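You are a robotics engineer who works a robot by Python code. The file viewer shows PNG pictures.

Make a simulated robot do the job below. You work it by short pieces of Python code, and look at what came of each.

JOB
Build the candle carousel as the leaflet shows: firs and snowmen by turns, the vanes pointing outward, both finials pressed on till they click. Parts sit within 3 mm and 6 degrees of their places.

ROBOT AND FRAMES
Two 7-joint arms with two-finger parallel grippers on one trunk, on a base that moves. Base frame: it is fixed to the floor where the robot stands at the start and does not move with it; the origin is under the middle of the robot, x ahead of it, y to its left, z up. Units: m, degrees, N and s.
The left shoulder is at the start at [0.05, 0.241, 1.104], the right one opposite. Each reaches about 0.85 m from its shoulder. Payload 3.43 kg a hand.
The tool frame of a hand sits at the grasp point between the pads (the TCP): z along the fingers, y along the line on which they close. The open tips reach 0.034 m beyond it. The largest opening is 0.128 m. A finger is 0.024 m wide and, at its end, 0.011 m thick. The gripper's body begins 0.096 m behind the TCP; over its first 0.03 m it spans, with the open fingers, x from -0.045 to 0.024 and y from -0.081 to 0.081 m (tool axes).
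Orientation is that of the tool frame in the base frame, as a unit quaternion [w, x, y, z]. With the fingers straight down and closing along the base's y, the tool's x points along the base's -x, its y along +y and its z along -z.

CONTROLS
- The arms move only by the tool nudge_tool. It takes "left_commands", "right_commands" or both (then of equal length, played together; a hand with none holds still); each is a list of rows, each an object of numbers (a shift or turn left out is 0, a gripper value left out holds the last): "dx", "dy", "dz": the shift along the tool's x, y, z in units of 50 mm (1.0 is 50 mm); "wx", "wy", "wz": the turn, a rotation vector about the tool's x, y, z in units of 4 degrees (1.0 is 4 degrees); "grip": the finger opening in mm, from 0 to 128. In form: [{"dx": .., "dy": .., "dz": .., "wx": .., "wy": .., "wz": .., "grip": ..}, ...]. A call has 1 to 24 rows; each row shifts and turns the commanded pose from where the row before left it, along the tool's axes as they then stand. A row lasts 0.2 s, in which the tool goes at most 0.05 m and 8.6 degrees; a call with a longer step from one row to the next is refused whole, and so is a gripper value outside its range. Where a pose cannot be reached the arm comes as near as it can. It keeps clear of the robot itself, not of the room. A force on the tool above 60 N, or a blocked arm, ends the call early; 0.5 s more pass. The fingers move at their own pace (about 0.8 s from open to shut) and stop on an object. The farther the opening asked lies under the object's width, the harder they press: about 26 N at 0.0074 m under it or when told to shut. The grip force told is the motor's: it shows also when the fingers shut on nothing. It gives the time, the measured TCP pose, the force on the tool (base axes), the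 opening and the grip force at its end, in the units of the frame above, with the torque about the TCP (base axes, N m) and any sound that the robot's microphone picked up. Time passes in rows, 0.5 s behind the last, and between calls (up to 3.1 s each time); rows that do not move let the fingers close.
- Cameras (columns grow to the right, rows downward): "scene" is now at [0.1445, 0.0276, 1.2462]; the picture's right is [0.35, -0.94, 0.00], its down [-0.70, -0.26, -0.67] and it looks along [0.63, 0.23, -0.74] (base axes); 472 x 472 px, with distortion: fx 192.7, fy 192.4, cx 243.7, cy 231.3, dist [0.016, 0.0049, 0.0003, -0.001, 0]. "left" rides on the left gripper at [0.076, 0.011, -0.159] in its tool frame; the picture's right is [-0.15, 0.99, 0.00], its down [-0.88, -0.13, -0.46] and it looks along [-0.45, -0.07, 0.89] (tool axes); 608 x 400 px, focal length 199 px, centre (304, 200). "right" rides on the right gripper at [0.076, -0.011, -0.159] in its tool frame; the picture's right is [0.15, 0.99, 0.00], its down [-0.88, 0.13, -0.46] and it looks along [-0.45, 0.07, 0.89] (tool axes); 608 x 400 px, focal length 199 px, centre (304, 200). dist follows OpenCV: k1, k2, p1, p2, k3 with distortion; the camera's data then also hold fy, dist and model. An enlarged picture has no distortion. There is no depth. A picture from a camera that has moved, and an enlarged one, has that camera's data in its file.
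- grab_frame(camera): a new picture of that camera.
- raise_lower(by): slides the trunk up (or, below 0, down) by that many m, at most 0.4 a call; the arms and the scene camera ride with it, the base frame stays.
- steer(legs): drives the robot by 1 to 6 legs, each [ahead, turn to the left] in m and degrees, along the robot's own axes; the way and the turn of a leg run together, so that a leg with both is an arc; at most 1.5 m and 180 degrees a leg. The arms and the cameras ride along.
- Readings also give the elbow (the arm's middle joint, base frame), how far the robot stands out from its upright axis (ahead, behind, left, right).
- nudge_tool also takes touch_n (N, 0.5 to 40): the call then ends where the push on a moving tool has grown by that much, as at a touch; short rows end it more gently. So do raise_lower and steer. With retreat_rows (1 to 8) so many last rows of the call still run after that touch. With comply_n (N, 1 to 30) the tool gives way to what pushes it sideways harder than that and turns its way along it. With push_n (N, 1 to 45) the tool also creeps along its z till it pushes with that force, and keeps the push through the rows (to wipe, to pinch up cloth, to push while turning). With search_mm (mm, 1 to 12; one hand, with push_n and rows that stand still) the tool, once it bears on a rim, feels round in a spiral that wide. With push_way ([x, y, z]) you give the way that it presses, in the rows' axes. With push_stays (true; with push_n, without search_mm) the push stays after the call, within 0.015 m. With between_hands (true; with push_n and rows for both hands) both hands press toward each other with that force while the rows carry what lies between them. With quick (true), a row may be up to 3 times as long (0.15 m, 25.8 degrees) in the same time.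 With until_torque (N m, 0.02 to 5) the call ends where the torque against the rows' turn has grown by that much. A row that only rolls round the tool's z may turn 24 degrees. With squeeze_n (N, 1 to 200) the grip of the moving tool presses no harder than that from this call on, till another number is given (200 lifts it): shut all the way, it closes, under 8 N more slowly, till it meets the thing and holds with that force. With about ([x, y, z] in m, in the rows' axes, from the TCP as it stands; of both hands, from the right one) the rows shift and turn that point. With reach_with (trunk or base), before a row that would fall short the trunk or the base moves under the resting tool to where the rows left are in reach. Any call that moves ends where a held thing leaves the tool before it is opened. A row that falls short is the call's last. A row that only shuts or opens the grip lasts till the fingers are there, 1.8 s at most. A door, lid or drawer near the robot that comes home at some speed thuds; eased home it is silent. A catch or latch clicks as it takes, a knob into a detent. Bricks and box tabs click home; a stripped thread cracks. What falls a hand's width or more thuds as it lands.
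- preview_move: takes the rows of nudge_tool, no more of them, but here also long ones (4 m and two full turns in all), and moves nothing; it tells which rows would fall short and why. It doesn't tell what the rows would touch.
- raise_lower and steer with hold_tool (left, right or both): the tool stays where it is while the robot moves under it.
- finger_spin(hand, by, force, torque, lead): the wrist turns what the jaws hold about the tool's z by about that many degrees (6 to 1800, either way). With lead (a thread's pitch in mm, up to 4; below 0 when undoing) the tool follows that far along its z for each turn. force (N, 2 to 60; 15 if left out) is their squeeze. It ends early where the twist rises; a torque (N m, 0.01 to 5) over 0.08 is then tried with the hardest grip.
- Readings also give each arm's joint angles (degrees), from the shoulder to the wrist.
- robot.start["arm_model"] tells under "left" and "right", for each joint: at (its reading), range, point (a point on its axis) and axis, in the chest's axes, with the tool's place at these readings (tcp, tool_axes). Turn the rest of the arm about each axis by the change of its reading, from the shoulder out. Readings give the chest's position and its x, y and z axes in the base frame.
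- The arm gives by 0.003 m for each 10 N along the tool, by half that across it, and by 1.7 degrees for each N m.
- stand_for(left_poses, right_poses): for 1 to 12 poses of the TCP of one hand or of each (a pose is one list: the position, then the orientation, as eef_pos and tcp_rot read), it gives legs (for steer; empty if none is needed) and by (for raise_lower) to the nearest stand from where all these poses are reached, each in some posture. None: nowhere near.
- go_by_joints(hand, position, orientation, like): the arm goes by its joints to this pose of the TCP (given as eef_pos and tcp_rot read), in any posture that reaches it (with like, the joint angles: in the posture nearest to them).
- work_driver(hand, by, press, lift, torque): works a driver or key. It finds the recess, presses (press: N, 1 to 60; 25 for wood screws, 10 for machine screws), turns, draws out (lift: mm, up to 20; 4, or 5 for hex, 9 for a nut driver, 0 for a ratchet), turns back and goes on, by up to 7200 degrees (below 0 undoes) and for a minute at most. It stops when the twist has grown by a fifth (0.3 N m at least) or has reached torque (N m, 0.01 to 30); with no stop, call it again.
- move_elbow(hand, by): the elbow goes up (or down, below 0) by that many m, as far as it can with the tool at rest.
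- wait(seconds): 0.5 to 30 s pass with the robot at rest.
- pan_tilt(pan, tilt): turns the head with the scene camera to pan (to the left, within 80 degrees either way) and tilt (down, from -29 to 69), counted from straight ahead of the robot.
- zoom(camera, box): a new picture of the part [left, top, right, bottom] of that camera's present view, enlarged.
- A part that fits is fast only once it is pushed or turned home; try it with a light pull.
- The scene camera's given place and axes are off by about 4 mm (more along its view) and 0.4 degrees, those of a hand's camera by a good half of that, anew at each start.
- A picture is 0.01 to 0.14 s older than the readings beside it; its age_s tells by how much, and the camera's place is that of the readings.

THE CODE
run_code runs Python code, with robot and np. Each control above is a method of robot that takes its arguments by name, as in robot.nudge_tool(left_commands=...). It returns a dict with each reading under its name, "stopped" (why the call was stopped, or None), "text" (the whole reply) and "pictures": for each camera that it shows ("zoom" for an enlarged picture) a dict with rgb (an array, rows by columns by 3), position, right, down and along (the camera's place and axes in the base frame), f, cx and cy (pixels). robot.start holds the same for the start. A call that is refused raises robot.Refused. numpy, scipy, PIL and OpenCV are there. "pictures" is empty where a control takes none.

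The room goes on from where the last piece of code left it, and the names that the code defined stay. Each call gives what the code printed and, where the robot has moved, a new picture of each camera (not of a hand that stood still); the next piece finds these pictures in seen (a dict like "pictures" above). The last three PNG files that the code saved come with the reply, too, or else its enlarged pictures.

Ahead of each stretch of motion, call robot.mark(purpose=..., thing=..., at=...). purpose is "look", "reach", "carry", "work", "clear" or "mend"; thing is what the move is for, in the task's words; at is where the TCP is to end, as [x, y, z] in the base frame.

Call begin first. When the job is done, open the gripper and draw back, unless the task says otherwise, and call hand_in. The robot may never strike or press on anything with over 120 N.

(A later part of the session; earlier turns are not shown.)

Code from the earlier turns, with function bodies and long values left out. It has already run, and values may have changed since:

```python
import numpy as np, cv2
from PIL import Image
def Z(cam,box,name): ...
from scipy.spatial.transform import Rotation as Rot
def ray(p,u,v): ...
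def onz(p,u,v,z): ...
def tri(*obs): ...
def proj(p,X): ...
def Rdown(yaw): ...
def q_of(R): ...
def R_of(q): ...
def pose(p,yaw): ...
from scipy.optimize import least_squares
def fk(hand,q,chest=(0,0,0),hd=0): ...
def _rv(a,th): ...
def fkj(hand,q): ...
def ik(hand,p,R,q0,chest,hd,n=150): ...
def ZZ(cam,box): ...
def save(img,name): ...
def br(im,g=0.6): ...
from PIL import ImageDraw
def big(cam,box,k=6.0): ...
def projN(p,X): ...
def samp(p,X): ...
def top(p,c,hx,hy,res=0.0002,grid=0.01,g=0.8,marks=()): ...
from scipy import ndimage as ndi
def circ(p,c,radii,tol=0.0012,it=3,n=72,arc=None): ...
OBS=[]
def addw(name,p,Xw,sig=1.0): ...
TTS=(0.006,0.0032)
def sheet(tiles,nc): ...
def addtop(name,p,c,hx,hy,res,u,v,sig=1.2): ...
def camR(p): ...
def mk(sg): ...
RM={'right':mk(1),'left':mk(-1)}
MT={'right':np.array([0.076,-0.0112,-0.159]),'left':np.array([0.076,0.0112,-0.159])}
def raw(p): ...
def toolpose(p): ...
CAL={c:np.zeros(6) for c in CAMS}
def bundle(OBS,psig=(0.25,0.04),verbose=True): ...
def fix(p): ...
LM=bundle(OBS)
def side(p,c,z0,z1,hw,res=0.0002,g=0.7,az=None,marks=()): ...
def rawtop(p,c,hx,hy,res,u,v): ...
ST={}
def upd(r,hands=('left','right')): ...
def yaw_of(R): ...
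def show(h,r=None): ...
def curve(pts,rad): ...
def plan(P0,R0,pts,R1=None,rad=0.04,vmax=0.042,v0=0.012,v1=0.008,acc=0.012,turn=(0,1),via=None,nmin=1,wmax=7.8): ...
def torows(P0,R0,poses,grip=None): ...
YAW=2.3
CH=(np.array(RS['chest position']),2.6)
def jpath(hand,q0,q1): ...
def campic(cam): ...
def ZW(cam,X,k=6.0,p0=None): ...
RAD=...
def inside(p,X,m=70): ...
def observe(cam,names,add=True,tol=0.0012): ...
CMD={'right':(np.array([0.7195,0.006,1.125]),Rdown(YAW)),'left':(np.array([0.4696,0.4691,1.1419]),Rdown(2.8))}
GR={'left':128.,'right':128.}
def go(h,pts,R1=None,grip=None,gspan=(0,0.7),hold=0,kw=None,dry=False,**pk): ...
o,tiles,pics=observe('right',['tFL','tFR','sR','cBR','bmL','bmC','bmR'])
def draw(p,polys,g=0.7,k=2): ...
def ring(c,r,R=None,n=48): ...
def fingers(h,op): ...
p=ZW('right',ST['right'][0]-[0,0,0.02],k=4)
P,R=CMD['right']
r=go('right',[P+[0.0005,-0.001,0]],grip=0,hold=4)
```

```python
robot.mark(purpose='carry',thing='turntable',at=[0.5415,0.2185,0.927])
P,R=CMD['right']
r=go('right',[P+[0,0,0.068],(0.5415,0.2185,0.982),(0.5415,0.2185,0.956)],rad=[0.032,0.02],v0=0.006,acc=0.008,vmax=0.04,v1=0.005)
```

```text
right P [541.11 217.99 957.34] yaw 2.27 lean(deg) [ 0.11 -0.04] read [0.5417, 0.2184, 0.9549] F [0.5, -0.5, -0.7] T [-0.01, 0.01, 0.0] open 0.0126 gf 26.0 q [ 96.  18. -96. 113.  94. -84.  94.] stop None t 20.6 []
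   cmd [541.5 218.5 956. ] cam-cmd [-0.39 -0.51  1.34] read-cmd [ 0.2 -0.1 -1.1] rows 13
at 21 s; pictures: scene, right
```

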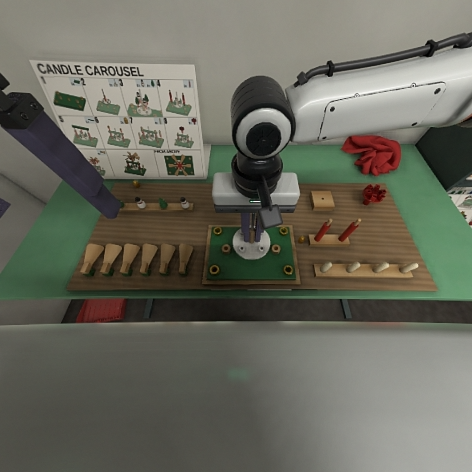

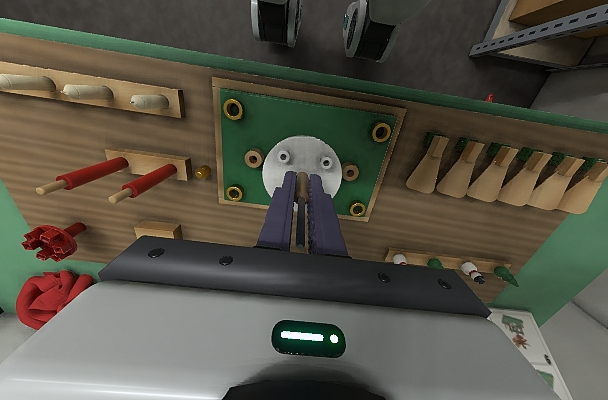

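```python
class View:
    def __init__(s,cam,refs=(),add=False,verbose=True):
        s.cam=cam;s.p0=campic(cam);s.pics=[];s.obs=[];s.base=(s.p0['position'].copy(),camR(s.p0));s.pose=s.base
        for n in refs:
            p=s.at(LM[n],m=80)
            cc,rr,e=circ(p,LM[n],RAD[n],tol=0.0014)
            if e<0.13 and np.all(abs(rr-np.array(RAD[n]))<0.0005): s.obs.append((n,p,projN(p,cc)))
            elif verbose: print('  ',cam,n,'dropped',round(e,2),rr*1000)
        if s.obs: s.resect(verbose)
        if add:
            for n,p,uv in s.obs: OBS.append((n,p,uv,0.7))
    def put(s,p):
        p['position']=s.pose[0];p['right'],p['down'],p['along']=s.pose[1].T;return p
    def at(s,X,m=120,k=6.0):
        for q in s.pics:
            if q.get('k')==k and inside(q,X,m): return q
        p=s.put(ZW(s.cam,X,k=k,p0=s.p0));p['k']=k;s.pics.append(p);return p
    def resect(s,verbose=True):
        P,R=s.base
        def ps(x): return P+x[:3]/1000,R@Rot.from_rotvec(np.radians(x[3:])).as_matrix()
        def f(x):
            P2,R2=ps(x);o=[]
            for n,p,uv in s.obs:
                c=R2.T@(LM[n]-P2);o+=list((np.array([p['cx'],p['cy']])+p['f']*c[:2]/c[2]-uv)/0.6)
            return np.r_[o,x[:3]/0.8,x[3:]/0.1]
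        so=least_squares(f,np.zeros(6),loss='soft_l1',f_scale=1.5);s.pose=ps(so.x);s.x=so.x
        for p in s.pics+[s.p0]: s.put(p)
        if verbose: print(s.cam,'resect',so.x.round(2),'n',len(s.obs),'res px',np.abs(so.fun[:-6]*0.6).max().round(2))
    def tool(s):
        """tool pose from the resected camera"""
        m=CAL[s.cam];R=s.pose[1]@Rot.from_rotvec(np.radians(m[3:])).as_matrix().T;pos=s.pose[0]-R@m[:3]/1000
        Rt=R@RM[s.cam].T;return pos-Rt@MT[s.cam],Rot.from_matrix(Rt)
def objR(x): return Rot.from_rotvec(np.radians([-x[4],x[3],0]))*Rot.from_euler('z',x[5],degrees=True)
def feats(x,F,p,dr):
    """x: centre (mm), lean to +x, lean to +y, yaw (deg). returns points, tangents, feature index"""
    c=x[:3]/1000;R=objR(x);cam=R.inv().apply(p['position']-c)*1000;PT=[];TG=[];ID=[]
    for j,ft in enumerate(F):
        if ft[0]=='ring':
            z,r0=ft[1],ft[2]+dr[j];o=ft[3] if len(ft)>3 and ft[3] is not None else (0,0);arc=ft[4] if len(ft)>4 else (0,360)
            a0=p.setdefault('_a',{}).setdefault((id(F),j),np.arctan2(cam[1]-o[1],cam[0]-o[0]))
            t=a0+np.radians(np.linspace(arc[0],arc[1],max(12,int(ft[2]*np.radians(arc[1]-arc[0])/0.7)),endpoint=False))
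            P=np.stack([o[0]+r0*np.cos(t),o[1]+r0*np.sin(t),z+0*t],-1);T=np.stack([-np.sin(t),np.cos(t),0*t],-1)
        elif ft[0]=='cyl':   # z0,z1,r0[,r1]
            ra=ft[3]+dr[j];rb=(ft[4] if len(ft)>4 else ft[3])+dr[j];n=max(5,int(abs(ft[2]-ft[1])/0.7));z=np.linspace(ft[1],ft[2],n);rr=np.linspace(ra,rb,n);k=(rb-ra)/(ft[2]-ft[1])
            d=np.hypot(cam[0],cam[1]);al=np.arccos(np.clip((rr+k*(cam[2]-z))/d,-1,1));a0=np.arctan2(cam[1],cam[0])
            t=np.r_[a0+al,a0-al];z=np.r_[z,z];rr=np.r_[rr,rr]
            P=np.stack([rr*np.cos(t),rr*np.sin(t),z],-1);T=np.stack([k*np.cos(t),k*np.sin(t),1+0*t],-1)
        elif ft[0]=='seg':
            a,b=np.array(ft[1],float),np.array(ft[2],float);n=max(5,int(np.linalg.norm(b-a)/0.7));P=np.linspace(a,b,n+2)[1:-1];T=np.tile((b-a)/np.linalg.norm(b-a),(n,1))
            if len(ft)>3: P=P+np.array(ft[3])*dr[j]
        PT.append(P);TG.append(T);ID+=[j]*len(P)
    return c+R.apply(np.vstack(PT)/1000),R.apply(np.vstack(TG)),np.array(ID)
def occluded(p,X,h,op,PR=None,mg=0.0006):
    P,R=PR or ST[h];o=R.inv().apply(p['position']-P);Y=R.inv().apply(X-P);D=Y-o;m=np.zeros(len(X),bool);a=op/2
    boxes=[((-.05,-.085,-.25),(.028,.085,-.095))]
    for s in(-1,1):
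        for th,z0,z1 in((.0115,0.012,.034),(.018,-.04,.012),(.024,-.096,-.04)):
            ys=sorted((s*(a+0.0003),s*(a+th+mg)));boxes.append(((-.012-mg,ys[0],z0),(.012+mg,ys[1],z1+mg)))
    for lo,hi in boxes:
        t1=(np.array(lo)-o)/D;t2=(np.array(hi)-o)/D;tn=np.minimum(t1,t2).max(1);tf=np.maximum(t1,t2).min(1)
        m|=(tn<tf)&(tn<1.0)&(tf>0)
    return m
def edgefit(sets,x0,sig,win=(1.2,0.6,0.4),occ=None,drs=0.25,out=None,minc=0.06):
    """sets: [(picture, features)]; x0: start and prior mean; sig: prior sigmas; occ(p,X)->mask"""
    x0=np.array(x0,float);sig=np.array(sig,float);x=x0.copy();nf=[len(F) for p,F in sets];off=np.r_[0,np.cumsum(nf)];dr=np.zeros(off[-1])
    for p,F in sets:
        p['_a']={}
        if '_g' not in p: p['_g']=np.sqrt(p['rgb'].astype(np.float32)+4)
    for w in win:
        M=[]
        for i,(p,F) in enumerate(sets):
            X,T,ID=feats(x,F,p,dr[off[i]:]);uv=projN(p,X);t=projN(p,X+T*1e-4)-uv;t/=np.linalg.norm(t,axis=1)[:,None]+1e-12;n=np.stack([-t[:,1],t[:,0]],-1)
            sc=p['f']/np.mean((X-p['position'])@p['along'])/1000;hw=max(w*sc,1.6);s_=np.arange(-hw-3,hw+3.01,0.25)
            im=0
            for a in(-1,0,1):
                G=(uv[:,None,:]+a*t[:,None,:]+n[:,None,:]*s_[None,:,None]).astype(np.float32);im=im+cv2.remap(p['_g'],G[...,0],G[...,1],cv2.INTER_LINEAR)/3
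            g=np.linalg.norm(ndi.gaussian_filter1d(im,3,axis=1,order=1),axis=2)[:,12:-12]*4;s_=s_[12:-12];k=g.argmax(1);gm=g.max(1)
            H,W=p['rgb'].shape[:2];ok=(k>0)&(k<len(s_)-1)&(gm>minc)&(uv[:,0]>8)&(uv[:,0]<W-8)&(uv[:,1]>8)&(uv[:,1]<H-8)
            if occ is not None: ok&=~occ(p,X)
            kk=k.clip(1,len(s_)-2);ii=np.arange(len(k));a,b,c=g[ii,kk-1],g[ii,kk],g[ii,kk+1];sub=np.clip(0.5*(a-c)/np.minimum(a-2*b+c,-1e-9),-1,1)*0.25
            M.append((ok,uv+n*(s_[k]+sub)[:,None],n,np.clip(gm/0.5,0.2,1)))
        def f(y):
            o=[]
            for i,(p,F) in enumerate(sets):
                ok,q,n,wt=M[i];X,_,_=feats(y[:6],F,p,y[6+off[i]:]);o.append((((projN(p,X)-q)*n).sum(1)*wt)[ok]/0.5)
            o=np.concatenate(o);o=np.sign(o)*np.sqrt(np.log1p(o*o))*0.45
            return np.r_[o,(y[:6]-x0)/sig,y[6:]/drs]
        s=least_squares(f,np.r_[x,dr],x_scale=np.r_[np.minimum(sig,1),np.ones(len(dr))*drs],max_nfev=40);x=s.x[:6];dr=s.x[6:]
    sd=np.sqrt(np.diag(np.linalg.inv(s.jac.T@s.jac)))[:6]
    print('fit',x.round(2),'+-',sd.round(2),'n',[int(m[0].sum()) for m in M],'dr',dr.round(2))
    if out:
        tl=[]
        for i,(p,F) in enumerate(sets):
            X,_,_=feats(x,F,p,dr[off[i]:]);uv=projN(p,X);H,W=p['rgb'].shape[:2]
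            l,t=np.maximum(uv.min(0)-25,0).astype(int);r_,b=np.minimum(uv.max(0)+25,(W,H)).astype(int);k=min(4,520/max(r_-l,b-t))
            im=Image.fromarray(br(p['rgb'][t:b,l:r_],0.7)).resize((int((r_-l)*k),int((b-t)*k)),Image.BICUBIC);d=ImageDraw.Draw(im)
            for (u,v),ok in zip((uv-(l,t)+0.5)*k-0.5,M[i][0]): d.rectangle([u-.5,v-.5,u+.5,v+.5],fill='magenta' if ok else 'cyan')
            tl.append(np.array(im))
        save(sheet(tl,min(3,len(tl))),out)
    return x
def axis_at(x,zl): return x[:3]+objR(x).apply([0,0,zl])
VR=View('right',['cFL','cFR','cBL','cBR','sL','sR'],add=True);VS=View('scene',['cFL','cFR','cBL','cBR']);VL=View('left',['cFL','cFR','cBR','sL'])
print('tool',VR.tool()[0]*1000)
c=np.array([0.5413,0.2186,0.902])
save(sheet([VR.at(c+[0,0,0.02],k=4)['rgb'],VS.at(c)['rgb'],VL.at(c)['rgb'],VL.at(c+[0,0,0.07])['rgb']],2),'z1')
```

```text
right resect [-0.02  0.63 -0.93  0.04  0.03  0.03] n 6 res px 0.46
scene resect [ 0.02  0.07 -0.34 -0.03 -0.01 -0.03] n 4 res px 0.32
   left cBR dropped 0.22 [11.1663  7.5226]
left resect [ 0.14  0.28  0.1  -0.02  0.02 -0.  ] n 3 res px 0.13
tool [540.9577 218.6995 956.3486]
at 21 s; pictures: z1.png
```

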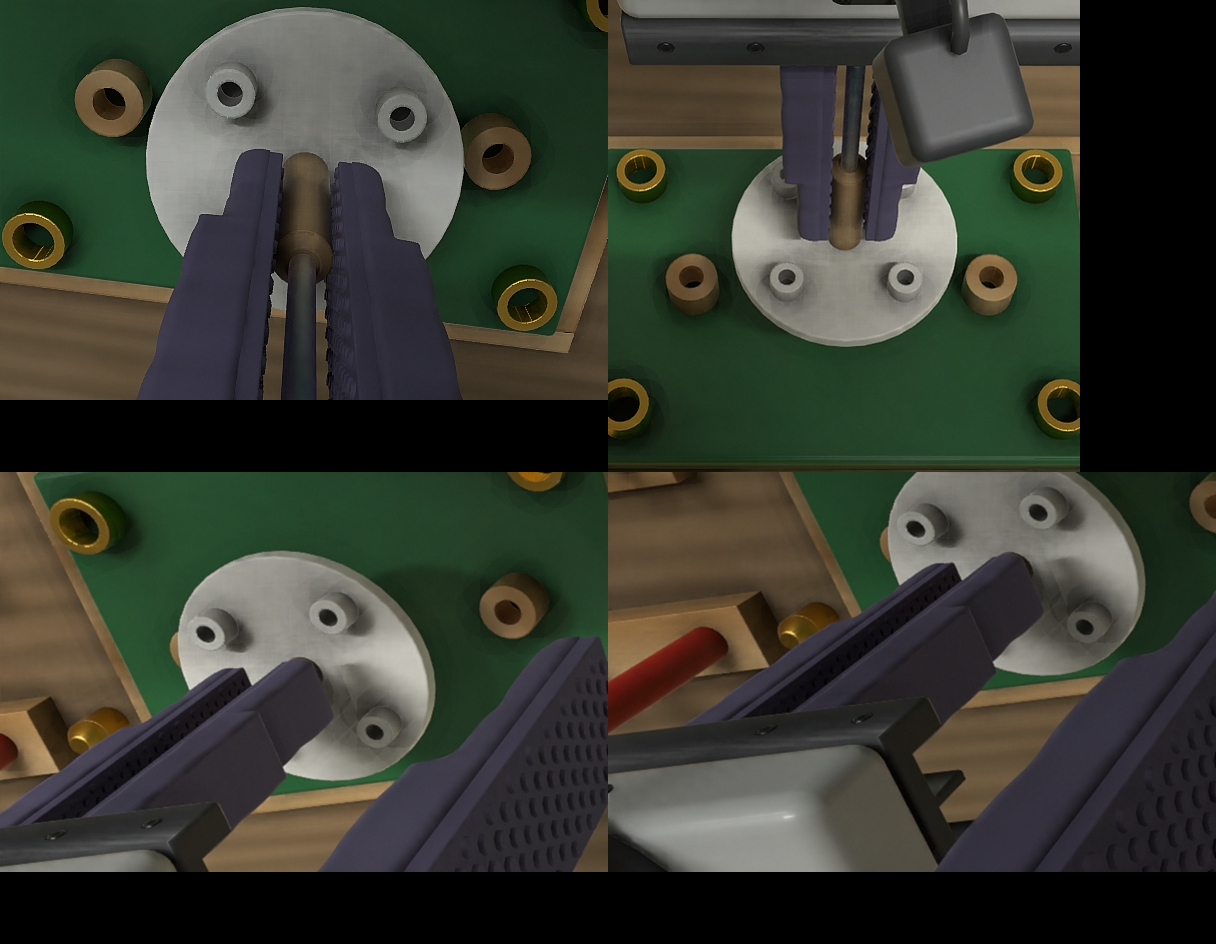

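```python
d_=31.95/np.sqrt(2)
SOCK={'BL':(d_,d_),'BR':(d_,-d_),'FL':(-d_,d_),'FR':(-d_,-d_)}
def ttF(socks,extra=()): return [('ring',0,rr,SOCK[k]) for k in socks for rr in(6.43,3.22)]+list(extra)
occR=lambda p,X: occluded(p,X,'right',ST['r']['right_opening'],PR=CMD['right'])
x=edgefit([(VR.at(c+[0,0,0.02],k=4),ttF(['FL','FR'],[('ring',-8.7,44.8,None,(-110,110)),('cyl',50,85,3.0)])),(VS.at(c),ttF(['FL','FR'],[('ring',-8.7,44.8,None,(-130,130)),('cyl',50,85,3.0)])),(VL.at(c),ttF(['FL','FR','BL'],[('ring',-8.7,44.8)]))],
  [541.3,218.6,911,0,0,2.3],[2,2,2,1,1,2],occ=occR,out='z1')
print('pin tip',axis_at(x,-34),'bearing',LM['bear']*1000)
```

```text
fit [541.67 218.56 911.13  -0.01  -0.04   2.28] +- [0.03 0.02 0.06 0.09 0.02 0.06] n [468, 526, 551] dr [-0.03  0.02 -0.08  0.03 -0.12 -0.05 -0.07 -0.   -0.07 -0.01 -0.09 -0.07
 -0.13 -0.04 -0.17 -0.06  0.16 -0.07 -0.14]
pin tip [541.6818 218.5855 877.1263] bearing [541.2676 218.6704 867.8515]
at 21 s; pictures: z1.png
```

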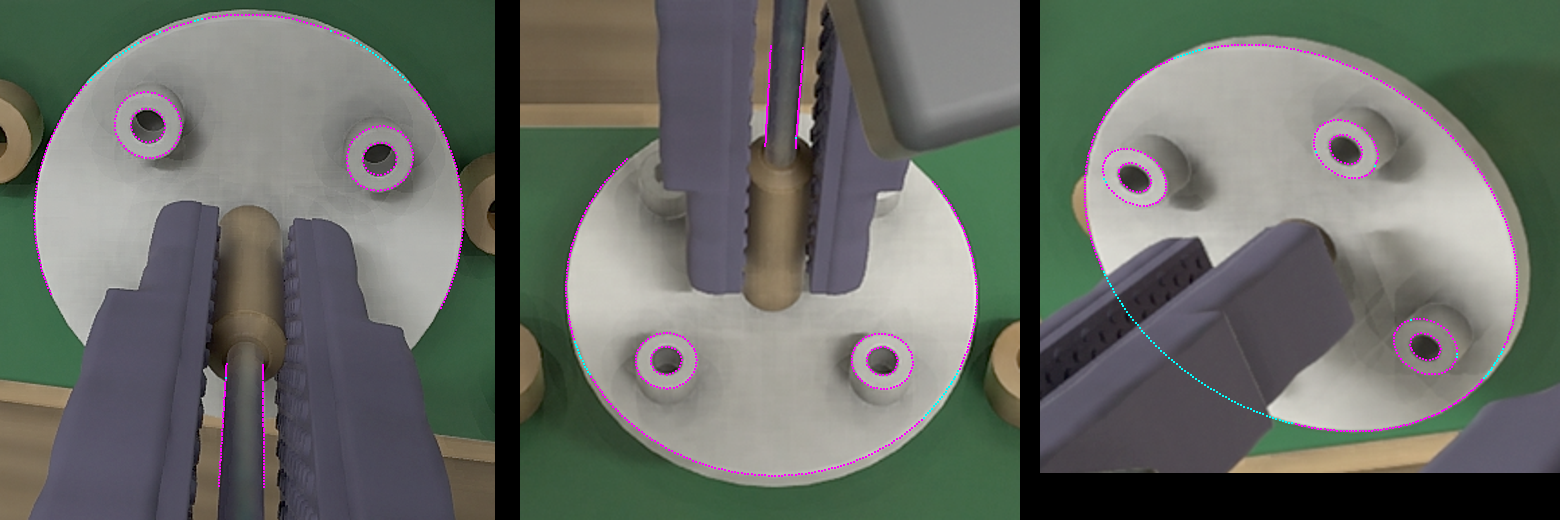

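```python
def mv(h,poses,grip=None,**kw):
    P0,R0=CMD[h];poses=[p if isinstance(p,tuple) and isinstance(p[1],Rot) else (np.array(p,float),R0) for p in poses]
    r=robot.nudge_tool(**{h+'_commands':torows(P0,R0,poses,grip)},**kw);upd(r,(h,));CMD[h]=poses[-1]
    if r['stopped'] or any(k in kw for k in('push_n','comply_n')):
        CMD[h]=((ST[h][0]+np.array(r[h+'_eef_pos']))/2,CMD[h][1])
    show(h);print('   cmd',(CMD[h][0]*1000).round(2));return r
def down(h,dxy,depth,step=0.002,first=0.002,touch=4,**kw):
    P,R=CMD[h];P=P+[dxy[0],dxy[1],0];n=int(np.ceil((depth-first)/step))
    zs=np.linspace(first,depth,n+1);r=mv(h,[P-[0,0,z] for z in zs],touch_n=touch,**kw)
    if r['stopped']: CMD[h]=(np.r_[P[:2],CMD[h][0][2]],R)
    return r
r=down('right',(-0.0004,0.0001),0.033,first=0.003)
print(r['text'][:300])
```

```text
right P [539.68 218.79 929.2 ] yaw 2.31 lean(deg) [0.07 0.02] read [0.5414, 0.2195, 0.9284] F [-0.5, 0.4, -0.4] T [0.0, 0.03, 0.01] open 0.0126 gf 26.0 q [ 94.  18. -99. 112.  90. -82.  94.] stop stopped in row 15 (right hand): the force on the tool changed by as much as was asked; the commanded pose now lies on the row's line, as far along as the tool got t 24.1 []
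   cmd [540.54 219.15 928.8 ]
time_s: 24.1
left_eef_pos: [0.4694, 0.4692, 1.1421]
left_tcp_rot: [0.001, -0.025, 1.0, 0.0]
left_force: [-0.3, -0.1, -0.4]
left_torque: [-0.02, -0.02, 0.0]
left_opening: 0.1279
left_finger_force: 0.2
left_joint angles: [-21.1, 124.5, 54.1, 128.0, -47.9, 89.9, -119.5]
left_elbow: [0.2972, 0.7152, 1.3
at 24 s; pictures: scene, right
```

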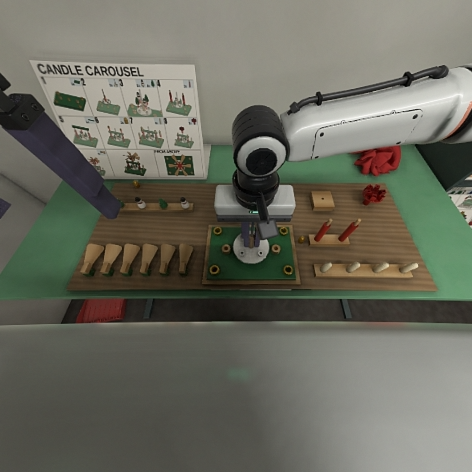

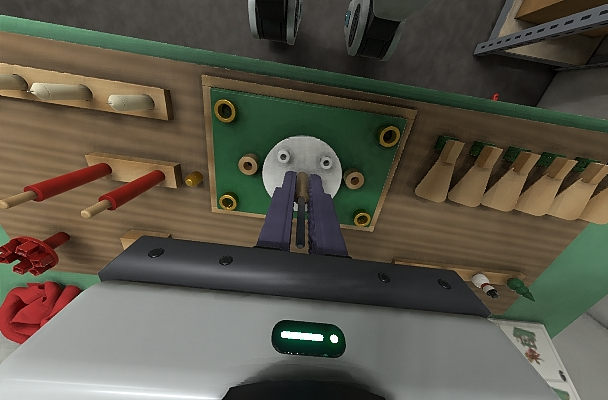

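```python
robot.mark(purpose='clear',thing='turntable',at=[0.586,-0.075,1.01])
P,R=CMD['right']
P0,R0=CMD['right'];poses=[(P,R)]*2+plan(P,R,[P+[0,0,0.135],(0.586,-0.075,1.04),(0.586,-0.075,1.01)],rad=[0.025,0.03],v0=0.01)
print(len(poses))
r=mv('right',poses,grip=34)
VR=View('right',['cFL','cFR','cBR','sR'],add=True);VS=View('scene',['cFL','cFR','cBL','cBR']);VL=View('left',['cFL','cFR','cBR','sL'])
c=np.array([0.5413,0.2186,0.88])
TTF=lambda: ttF(['FL','FR','BL','BR'],[('ring',-8.7,44.8)])
xT=edgefit([(VR.at(c),TTF()),(VS.at(c),TTF()),(VL.at(c),TTF()),(VR.at(c+[0,0,0.08]),[('cyl',50,103,3.0)]),(VS.at(c+[0,0,0.08],m=150),[('cyl',50,103,3.0)])],[541.3,218.6,883,0,0,2.3],[2,2,2,1,1,4],out='z1',win=(1.5,0.8,0.4))
```

```text
15
right P [ 587.51  -74.13 1007.92] yaw 2.29 lean(deg) [0.01 0.05] read [0.5876, -0.0738, 1.0089] F [0.5, 0.4, -0.1] T [0.01, 0.02, -0.01] open 0.0337 gf 0.0 q [ 98.  70. -89. 119.  97. -96.  49.] stop None t 27.9 []
   cmd [ 586.  -75. 1010.]
   right cFL dropped 0.08 [9.9275 8.1846]
right resect [-0.56  0.24  0.96  0.04  0.07  0.04] n 3 res px 0.21
scene resect [-0.02  0.05 -0.2  -0.02 -0.01 -0.03] n 4 res px 0.29
left resect [ 0.15  0.38  0.17 -0.02  0.03 -0.  ] n 4 res px 0.17
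fit [541.53 218.52 884.17   0.02  -0.03   2.37] +- [0.01 0.02 0.03 0.01 0.03 0.05] n [538, 704, 653, 150, 140] dr [-0.14 -0.04 -0.03 -0.11 -0.18 -0.08 -0.13 -0.23 -0.08 -0.09 -0.   -0.09
 -0.   -0.15  0.   -0.12  0.01 -0.08 -0.11 -0.06 -0.15 -0.06 -0.12 -0.03
 -0.25 -0.09 -0.12 -0.04 -0.02]
at 28 s; pictures: scene, right, z1.png
```

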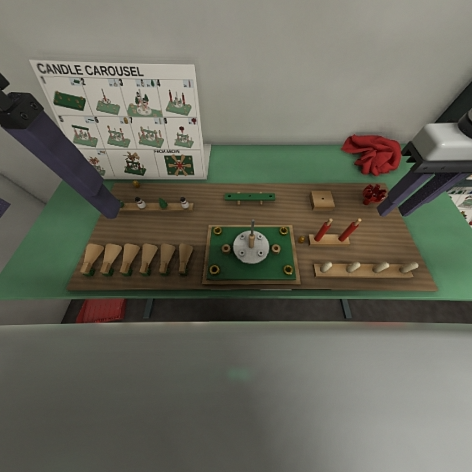

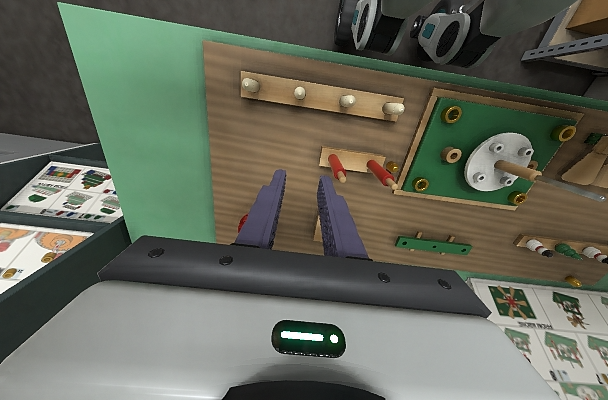

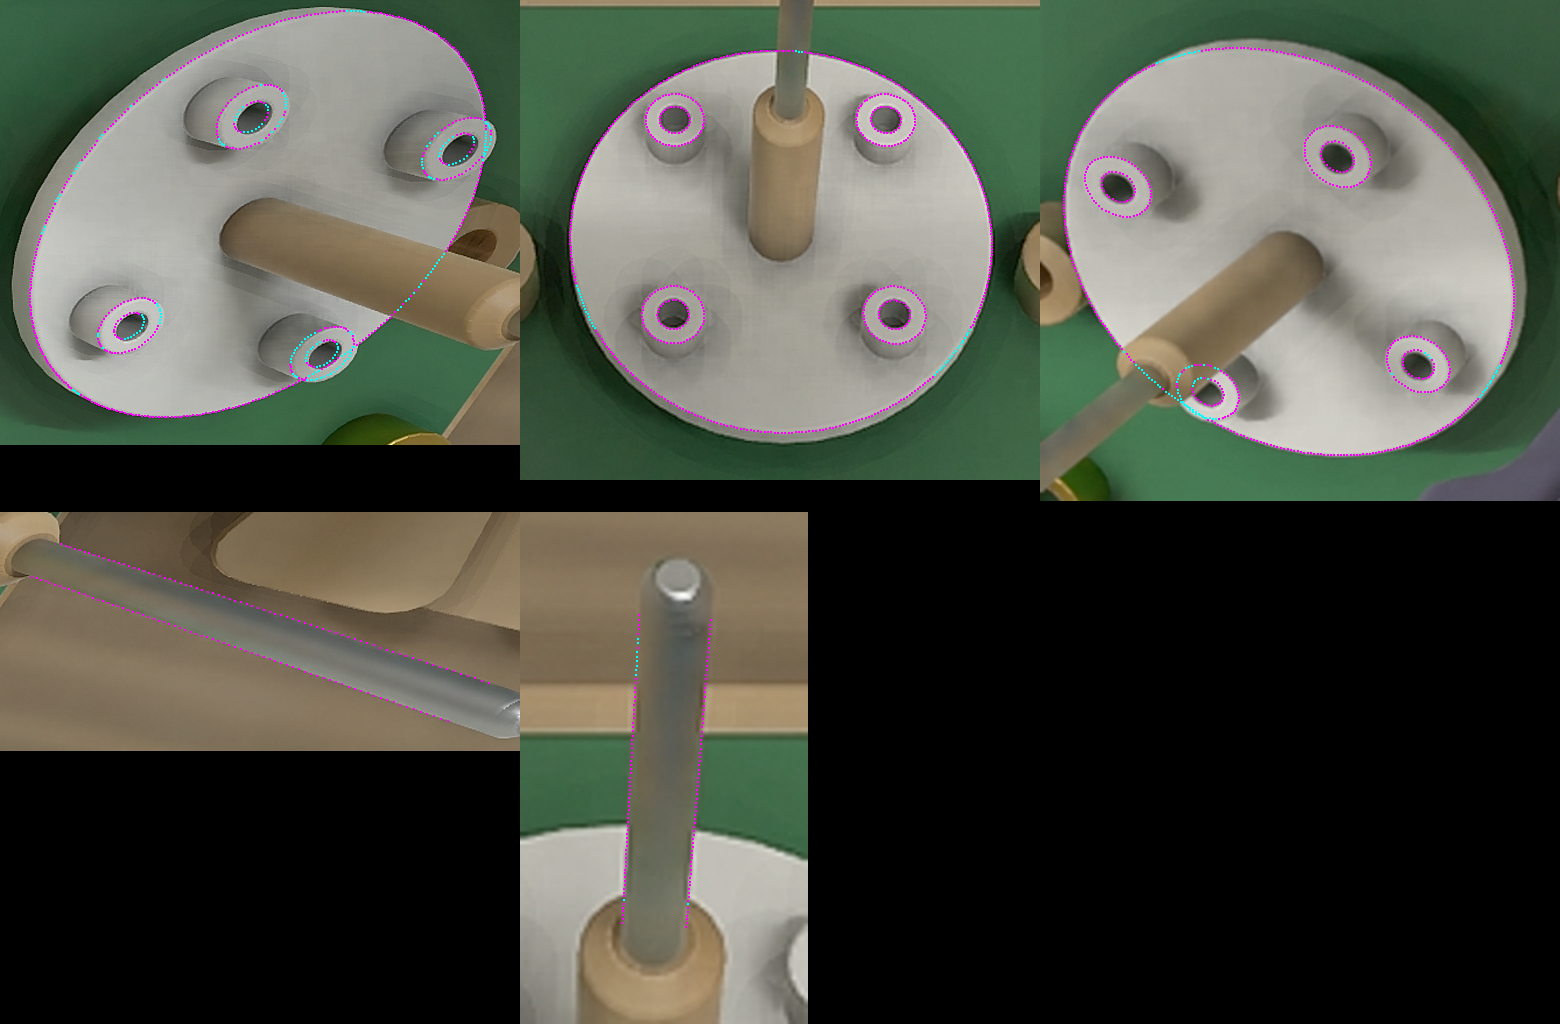

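```python
ql=ST['r']['left_joint angles']
for z in (1.08,):
    q,e,el=ik('left',(0.6828,0.419,z),Rdown(YAW),[105,35,-95,90,-80,95,-130],*CH);print(q.round(),e,el);jpath('left',ql,q)
# finer socket height on the turntable
for k,(a,b) in SOCK.items():
    X=(xT[:3]+objR(xT).apply([a,b,0.5]))/1000;ob=[]
    for V in (VR,VS,VL):
        if V is VL and k=='BR': continue
        p=V.at(c);cc,rr,e=circ(p,X,TTS,tol=0.0008);ob.append((p,*projN(p,cc)))
    X,res=tri(*ob);LM['T'+k]=X;RAD['T'+k]=(0.00643,0.0032);print(k,X*1000,res)
VL2=VL
save(np.hstack([side(V.at(LM[n]-[0,0,0.02]),LM[n],0.825,0.89,0.016,res=0.00012) for n in('hat1','fir1') for V in (VR,VL)]),'z1')
```

```text
[ 107.   34.  -93.   87.  -76.   98. -127.] 0.005900440150427094 [0.4789 0.6355 1.2718]
   [0.471 0.47  1.143] lean 0 elbow [0.3  0.72 1.37]
   [0.496 0.531 1.157] lean 10 elbow [0.25 0.75 1.32]
   [0.513 0.574 1.148] lean 20 elbow [0.22 0.77 1.27]
   [0.535 0.587 1.123] lean 29 elbow [0.23 0.78 1.21]
   [0.567 0.566 1.094] lean 35 elbow [0.27 0.77 1.16]
   [0.601 0.519 1.074] lean 36 elbow [0.33 0.75 1.14]
   [0.629 0.465 1.065] lean 31 elbow [0.4  0.72 1.16]
   [0.654 0.426 1.064] lean 18 elbow [0.45 0.68 1.2 ]
   [0.683 0.419 1.08 ] lean nan elbow [0.48 0.64 1.27]
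BL [563.1162 242.0603 884.8303] [0.1, 0.1, 0.1]
BR [565.0041 197.021  884.6094] [0.0, 0.0]
FL [518.0321 240.2303 884.7977] [0.1, 0.1, 0.0]
FR [519.8895 195.1311 884.6854] [0.0, 0.0, 0.0]
at 28 s; pictures: z1.png
```

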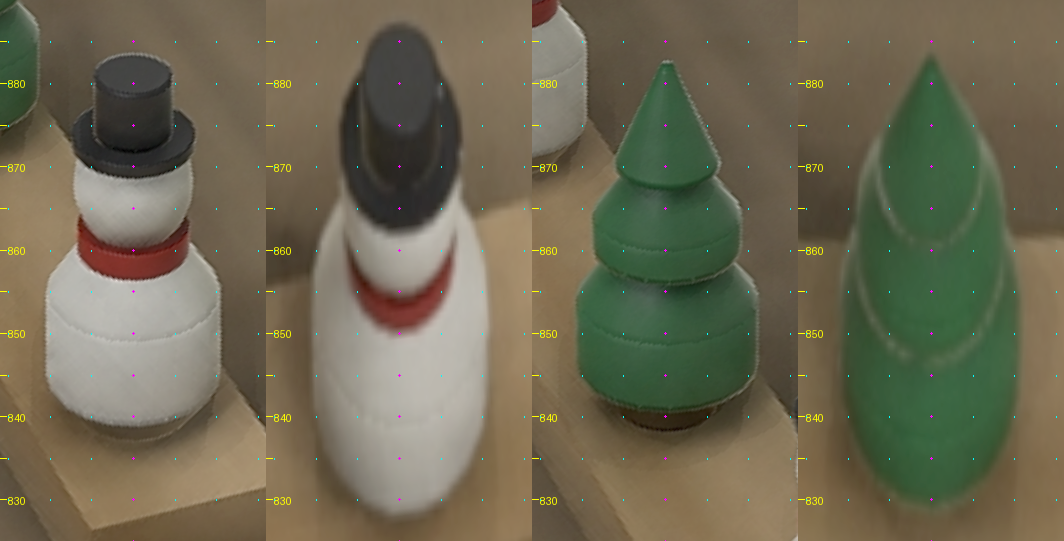

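```python
robot.mark(purpose='reach',thing='snowman',at=[0.6828,0.419,0.878])
r=robot.go_by_joints(hand='left',position=[0.6828,0.419,1.04],orientation=[float(x) for x in q_of(Rdown(YAW))],like=[103,34,-95,88,-78,94,-127])
upd(r,('left',));show('left');CMD['left']=(np.array([0.6828,0.419,1.04]),Rdown(YAW))
VL=View('left',['cFL','cBL','cBR','sL','bmL','hat1','hat2'],add=True)
print(VL.tool()[0]*1000)
save(VL.at(LM['fir1']-[0,0.03,0.02])['rgb'],'z1')
```

```text
left P [ 683.22  419.27 1039.22] yaw 2.39 lean(deg) [-0.21 -0.  ] read [0.6834, 0.4193, 1.0392] F [0.0, 0.5, 0.2] T [0.02, 0.02, -0.02] open 0.1279 gf 0.0 q [ 101.   35.  -91.   89.  -81.   96. -126.] stop None t 32.6 []
left resect [-0.29  0.22  1.12  0.05 -0.1  -0.06] n 7 res px 1.97
[ 682.7747  419.1946 1040.2706]
at 33 s; pictures: scene, left, z1.png
```

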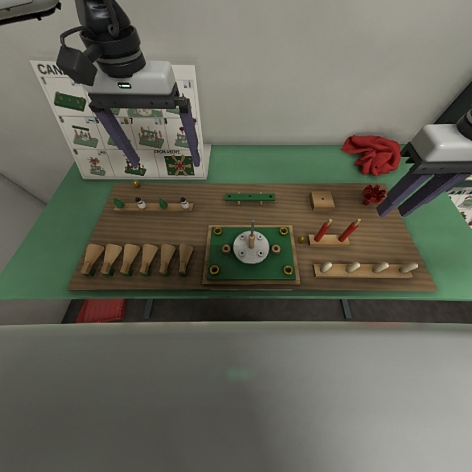

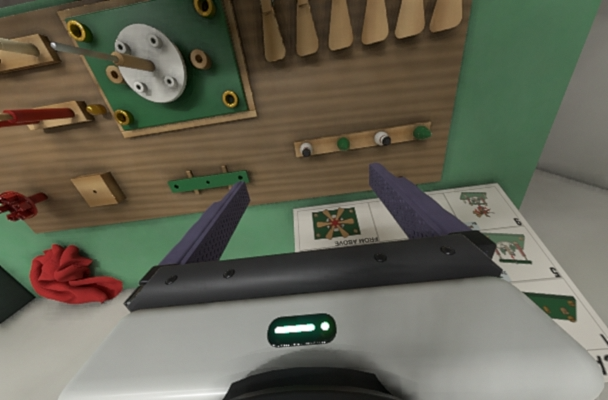

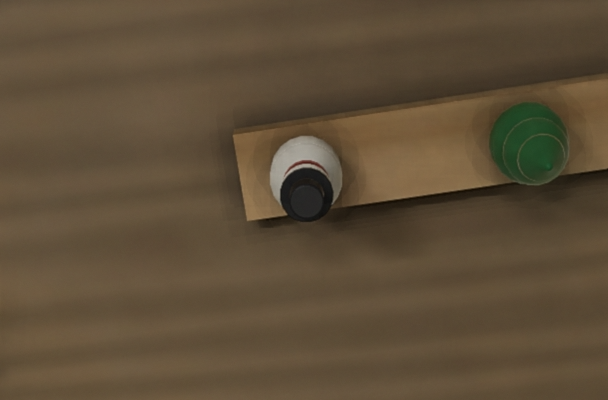

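```python
LM.update(bundle(OBS,psig=(0.6,0.1)))
VL=View('left',['cFL','cBL','cBR','sL','bmL']);VR=View('right',['cFR','cBR','sR','bmL','bmR']);VS=View('scene',['cFL','cFR','cBL','cBR','bmL'])
# local z=0 at the rack top (841)
SNOW=lambda:[('cyl',6,13,10.5),('ring',39.8,4.7),('ring',32.3,7.2,None,(-100,100)),('ring',5,10.5,None,(-80,80)),('cyl',33,39,4.7)]
SNOWs=lambda:[('cyl',6,13,10.5),('ring',39.8,4.7),('cyl',35,39,4.7),('cyl',19.5,21.5,6.6)]
FIR=lambda:[('cyl',6,12.5,10.9),('ring',29.3,6.3,None,(-100,100)),('ring',19.6,8.9,None,(-80,80)),('ring',5,10.9,None,(-80,80))]
FIRs=lambda:[('cyl',6,12.5,10.9),('cyl',30.5,40.5,5.7,0.8),('cyl',20,22.5,8.9),('ring',29.3,6.3,None,(-90,90))]
FIG={}
for n,Ft,Fs in(('hat1',SNOW,SNOWs),('fir1',FIR,FIRs),('hat2',SNOW,SNOWs),('fir2',FIR,FIRs)):
    c=np.r_[LM[n][:2],0.86]
    FIG[n]=edgefit([(VL.at(c),Ft()),(VS.at(c),Ft()),(VR.at(c),Fs())],[c[0]*1000,c[1]*1000,841,0,0,0],[1.5,1.5,1,0.3,0.3,0.01],out={'hat1':'z1','fir1':'z2','fir2':'z3'}.get(n))
```

```text
scene [ 3.77 -1.53  8.42 -0.24 -0.25  0.15] +- [0.92 1.14 1.62 0.13 0.12 0.1 ]
right [ 1.99 -2.09  0.6   0.13 -0.04  0.07] +- [0.36 0.56 1.42 0.11 0.08 0.06]
left [-2.65 -1.55 -2.31  0.03 -0.13 -0.06] +- [0.46 0.58 1.45 0.11 0.11 0.07]
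odo [ 0.08  0.1   0.33 -0.04] finger [11.62 64.4  33.29] rms 0.32 finger res [ 0.2  0.3 -0.4 -0.1  0.8 -0.2 -0.4 -0.  -0.3 -0.5  0.3 -0.1 -0.1  0.6
 -0.1 -0.1]
left [0.2153 0.2459 1.2122] [-0.08 -0.14  0.1   0.03 -0.02 -0.01]
left [0.3931 0.4766 1.3007] [ 0.1   0.12  0.15 -0.05  0.08 -0.  ]
left [0.6074 0.4273 1.1985] [ 0.09  0.1  -0.74 -0.   -0.05 -0.05]
right [ 0.3225 -0.4045  1.2338] [0.05 0.07 0.17 0.03 0.   0.03]
right [0.4653 0.2039 1.1162] [ 0.37 -0.23  0.91  0.04  0.04  0.03]
right [ 0.512  -0.0885  1.1669] [ 0.19  0.02 -0.53  0.02  0.07  0.03]
right [ 0.5319 -0.1661  1.3226] [ 0.04  0.18  0.   -0.09 -0.07  0.  ]
right [ 0.6435 -0.0073  1.2838] [-0.25 -0.09  0.16 -0.01 -0.09 -0.01]
right [ 0.6436 -0.0067  1.0726] [-0.4  -0.1  -0.3   0.02  0.01 -0.06]
scene [0.1445 0.0276 1.2462] [-0.02  0.   -0.06  0.   -0.01  0.02]
scene [0.328  0.2289 1.3214] [ 0.13 -0.06  0.14 -0.02 -0.01 -0.01]
bear [541.4 218.5 867.7] [0.7 0.4 1.4]
bmC [725.9 226.1 847.5] [0.7 0.5 1.5]
bmL [723.3 289.9 847.6] [0.7 0.4 1.5]
bmR [728.6 162.3 847.4] [0.7 0.5 1.5]
cBL [592.7 310.6 859.4] [0.7 0.4 1.4]
cBR [600.  131.1 859.5] [0.7 0.4 1.4]
cFL [482.9 306.  859.8] [0.7 0.4 1.4]
cFR [490.3 126.5 859.5] [0.7 0.4 1.4]
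fir1 [680.  483.7 882.5] [0.9 0.8 1.6]
fir2 [675.  613.1 882.3] [1.  1.  1.7]
hat1 [683.2 418.6 880.7] [0.8 0.5 1.5]
hat2 [677.4 548.7 880.8] [0.9 0.7 1.6]
hubBL [ 743.4 -122.4  887. ] [0.8 0.6 1.6]
hubBR [ 744.5 -143.4  886.8] [0.9 0.6 1.6]
hubL [ 725.2 -112.9  887. ] [0.8 0.5 1.6]
hubR [ 726.9 -154.6  886.8] [0.9 0.6 1.6]
sL [538.8 282.3 863.7] [0.7 0.4 1.4]
sR [544.1 154.7 863.6] [0.7 0.4 1.4]
tBL [741.7  29.6 868.7] [0.8 0.5 1.5]
tBR [743.6 -15.6 868.4] [0.8 0.5 1.7]
tFL [696.5  27.7 868.7] [0.7 0.4 1.5]
tFR [698.4 -17.4 868.6] [0.7 0.4 1.5]
wick1 [499.4  35.9 892.9] [0.8 0.5 1.5]
wick2 [501.8 -28.8 892.8] [0.8 0.6 1.5]
wick3 [504.3 -93.3 892.9] [0.8 0.6 1.6]
wick4 [ 507.2 -157.9  893. ] [0.8 0.6 1.6]
left resect [-0.28 -0.04  0.91 -0.02 -0.03 -0.02] n 5 res px 0.4
right resect [ 0.15  0.12  0.73 -0.05 -0.01  0.05] n 5 res px 0.25
scene resect [-0.02  0.02 -0.11 -0.01 -0.   -0.01] n 5 res px 0.16
fit [682.96 419.15 840.77   0.01   0.06   0.  ] +- [0.09 0.07 0.08 0.16 0.13 0.01] n [147, 147, 78] dr [ 0.03 -0.37  0.11  0.03 -0.33 -0.11  0.01  0.21  0.11  0.18 -0.    0.12
 -0.09  0.  ]
fit [680.19 483.92 841.48  -0.04  -0.19   0.  ] +- [0.09 0.09 0.13 0.19 0.21 0.01] n [126, 111, 82] dr [-0.18  0.3   0.25 -0.19 -0.12 -0.17  0.02 -0.15 -0.15 -0.18 -0.1  -0.1 ]
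fit [677.61 548.75 840.41   0.11   0.11   0.  ] +- [0.09 0.14 0.21 0.16 0.2  0.01] n [141, 142, 33] dr [-0.01 -0.11  0.15  0.01  0.2  -0.07  0.1   0.17 -0.01  0.08 -0.    0.
 -0.11 -0.04]
fit [675.04 613.39 840.99  -0.17  -0.21   0.  ] +- [0.12 0.24 0.33 0.21 0.26 0.01] n [107, 111, 0] dr [ 0.    0.24  0.24 -0.13 -0.01 -0.02  0.01 -0.31  0.    0.    0.    0.  ]
at 33 s; pictures: z1.png, z2.png, z3.png
```

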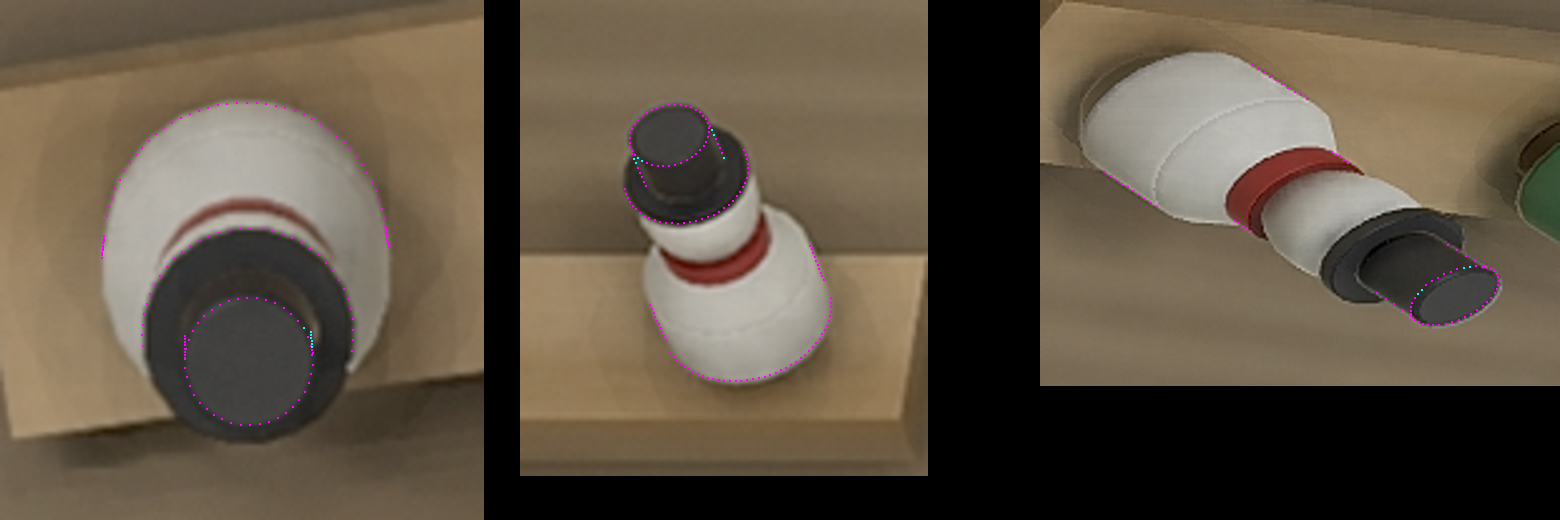

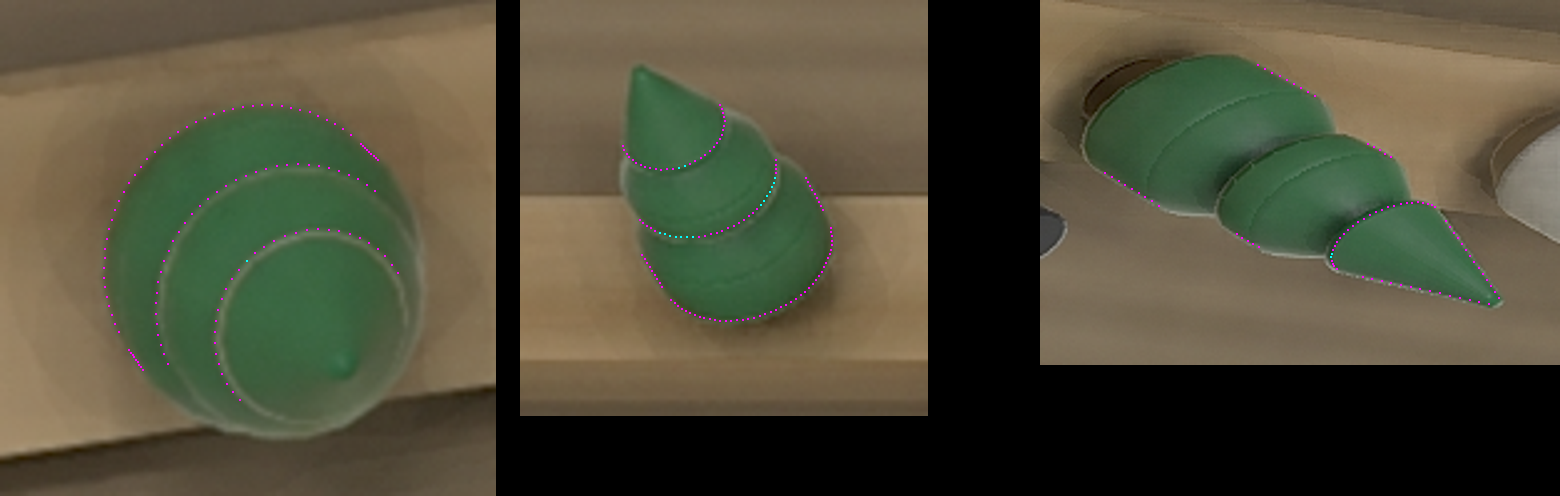

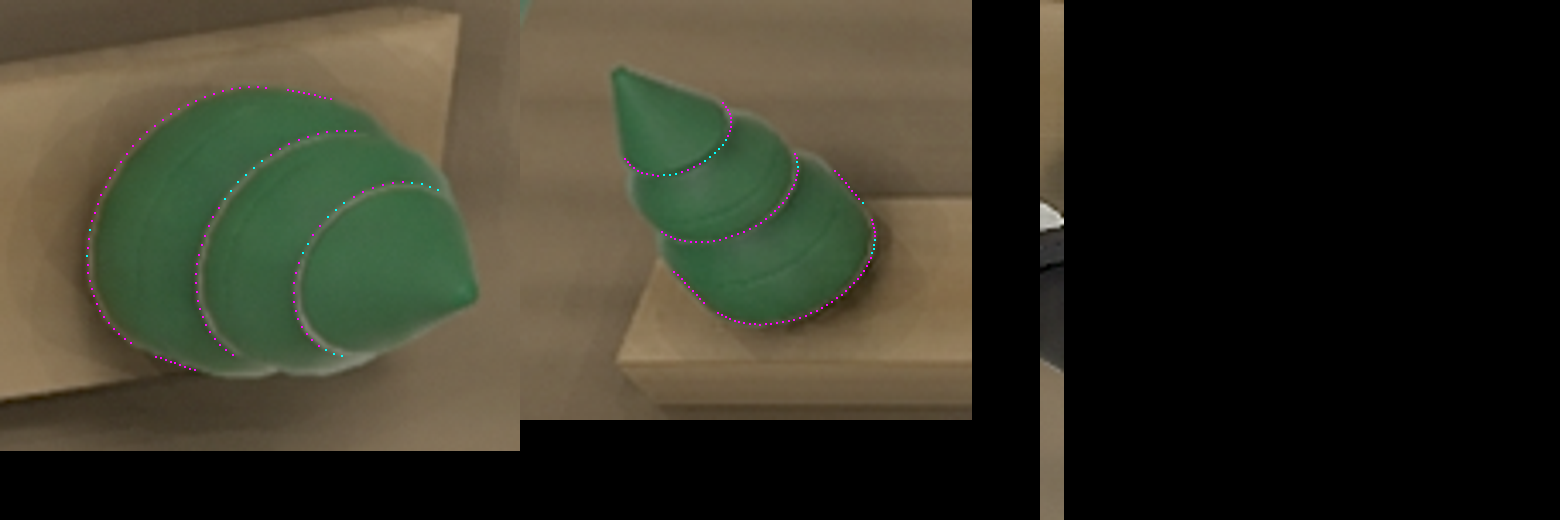

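```python
def grasp(h,pts,R1=None,open_=31,close=0,gspan=0,kw=None,**pk):
    P0,R0=CMD[h];poses=plan(P0,R0,pts,R1,**pk);n=len(poses);i0=int(gspan*n)
    poses+=[poses[-1]]*2;g=[None]*i0+[open_]*(n-i0+1)+[close]
    assert len(poses)<=24,len(poses)
    return mv(h,poses,grip=g,**(kw or {}))
GZ=0.8775
OFF=np.array([0.002,0.0001,0])
r=grasp('left',[np.r_[FIG['hat1'][:2]/1000,GZ]+OFF],open_=32,vmax=0.034,acc=0.008,v1=0.005)
p=ZW('left',np.r_[FIG['hat1'][:2]/1000,0.86]);save(draw(p,[]),'z1')
```

```text
left P [687.49 417.94 879.18] yaw 2.42 lean(deg) [-0.08  0.11] read [0.6861, 0.4166, 0.8804] F [0.6, -0.4, 0.8] T [-0.01, 0.02, 0.03] open 0.0198 gf 26.2 q [  87.   34.  -99.   88.  -92.   79. -126.] stop None t 35.2 []
   cmd [684.96 419.25 877.5 ]
at 35 s; pictures: scene, left, z1.png
```

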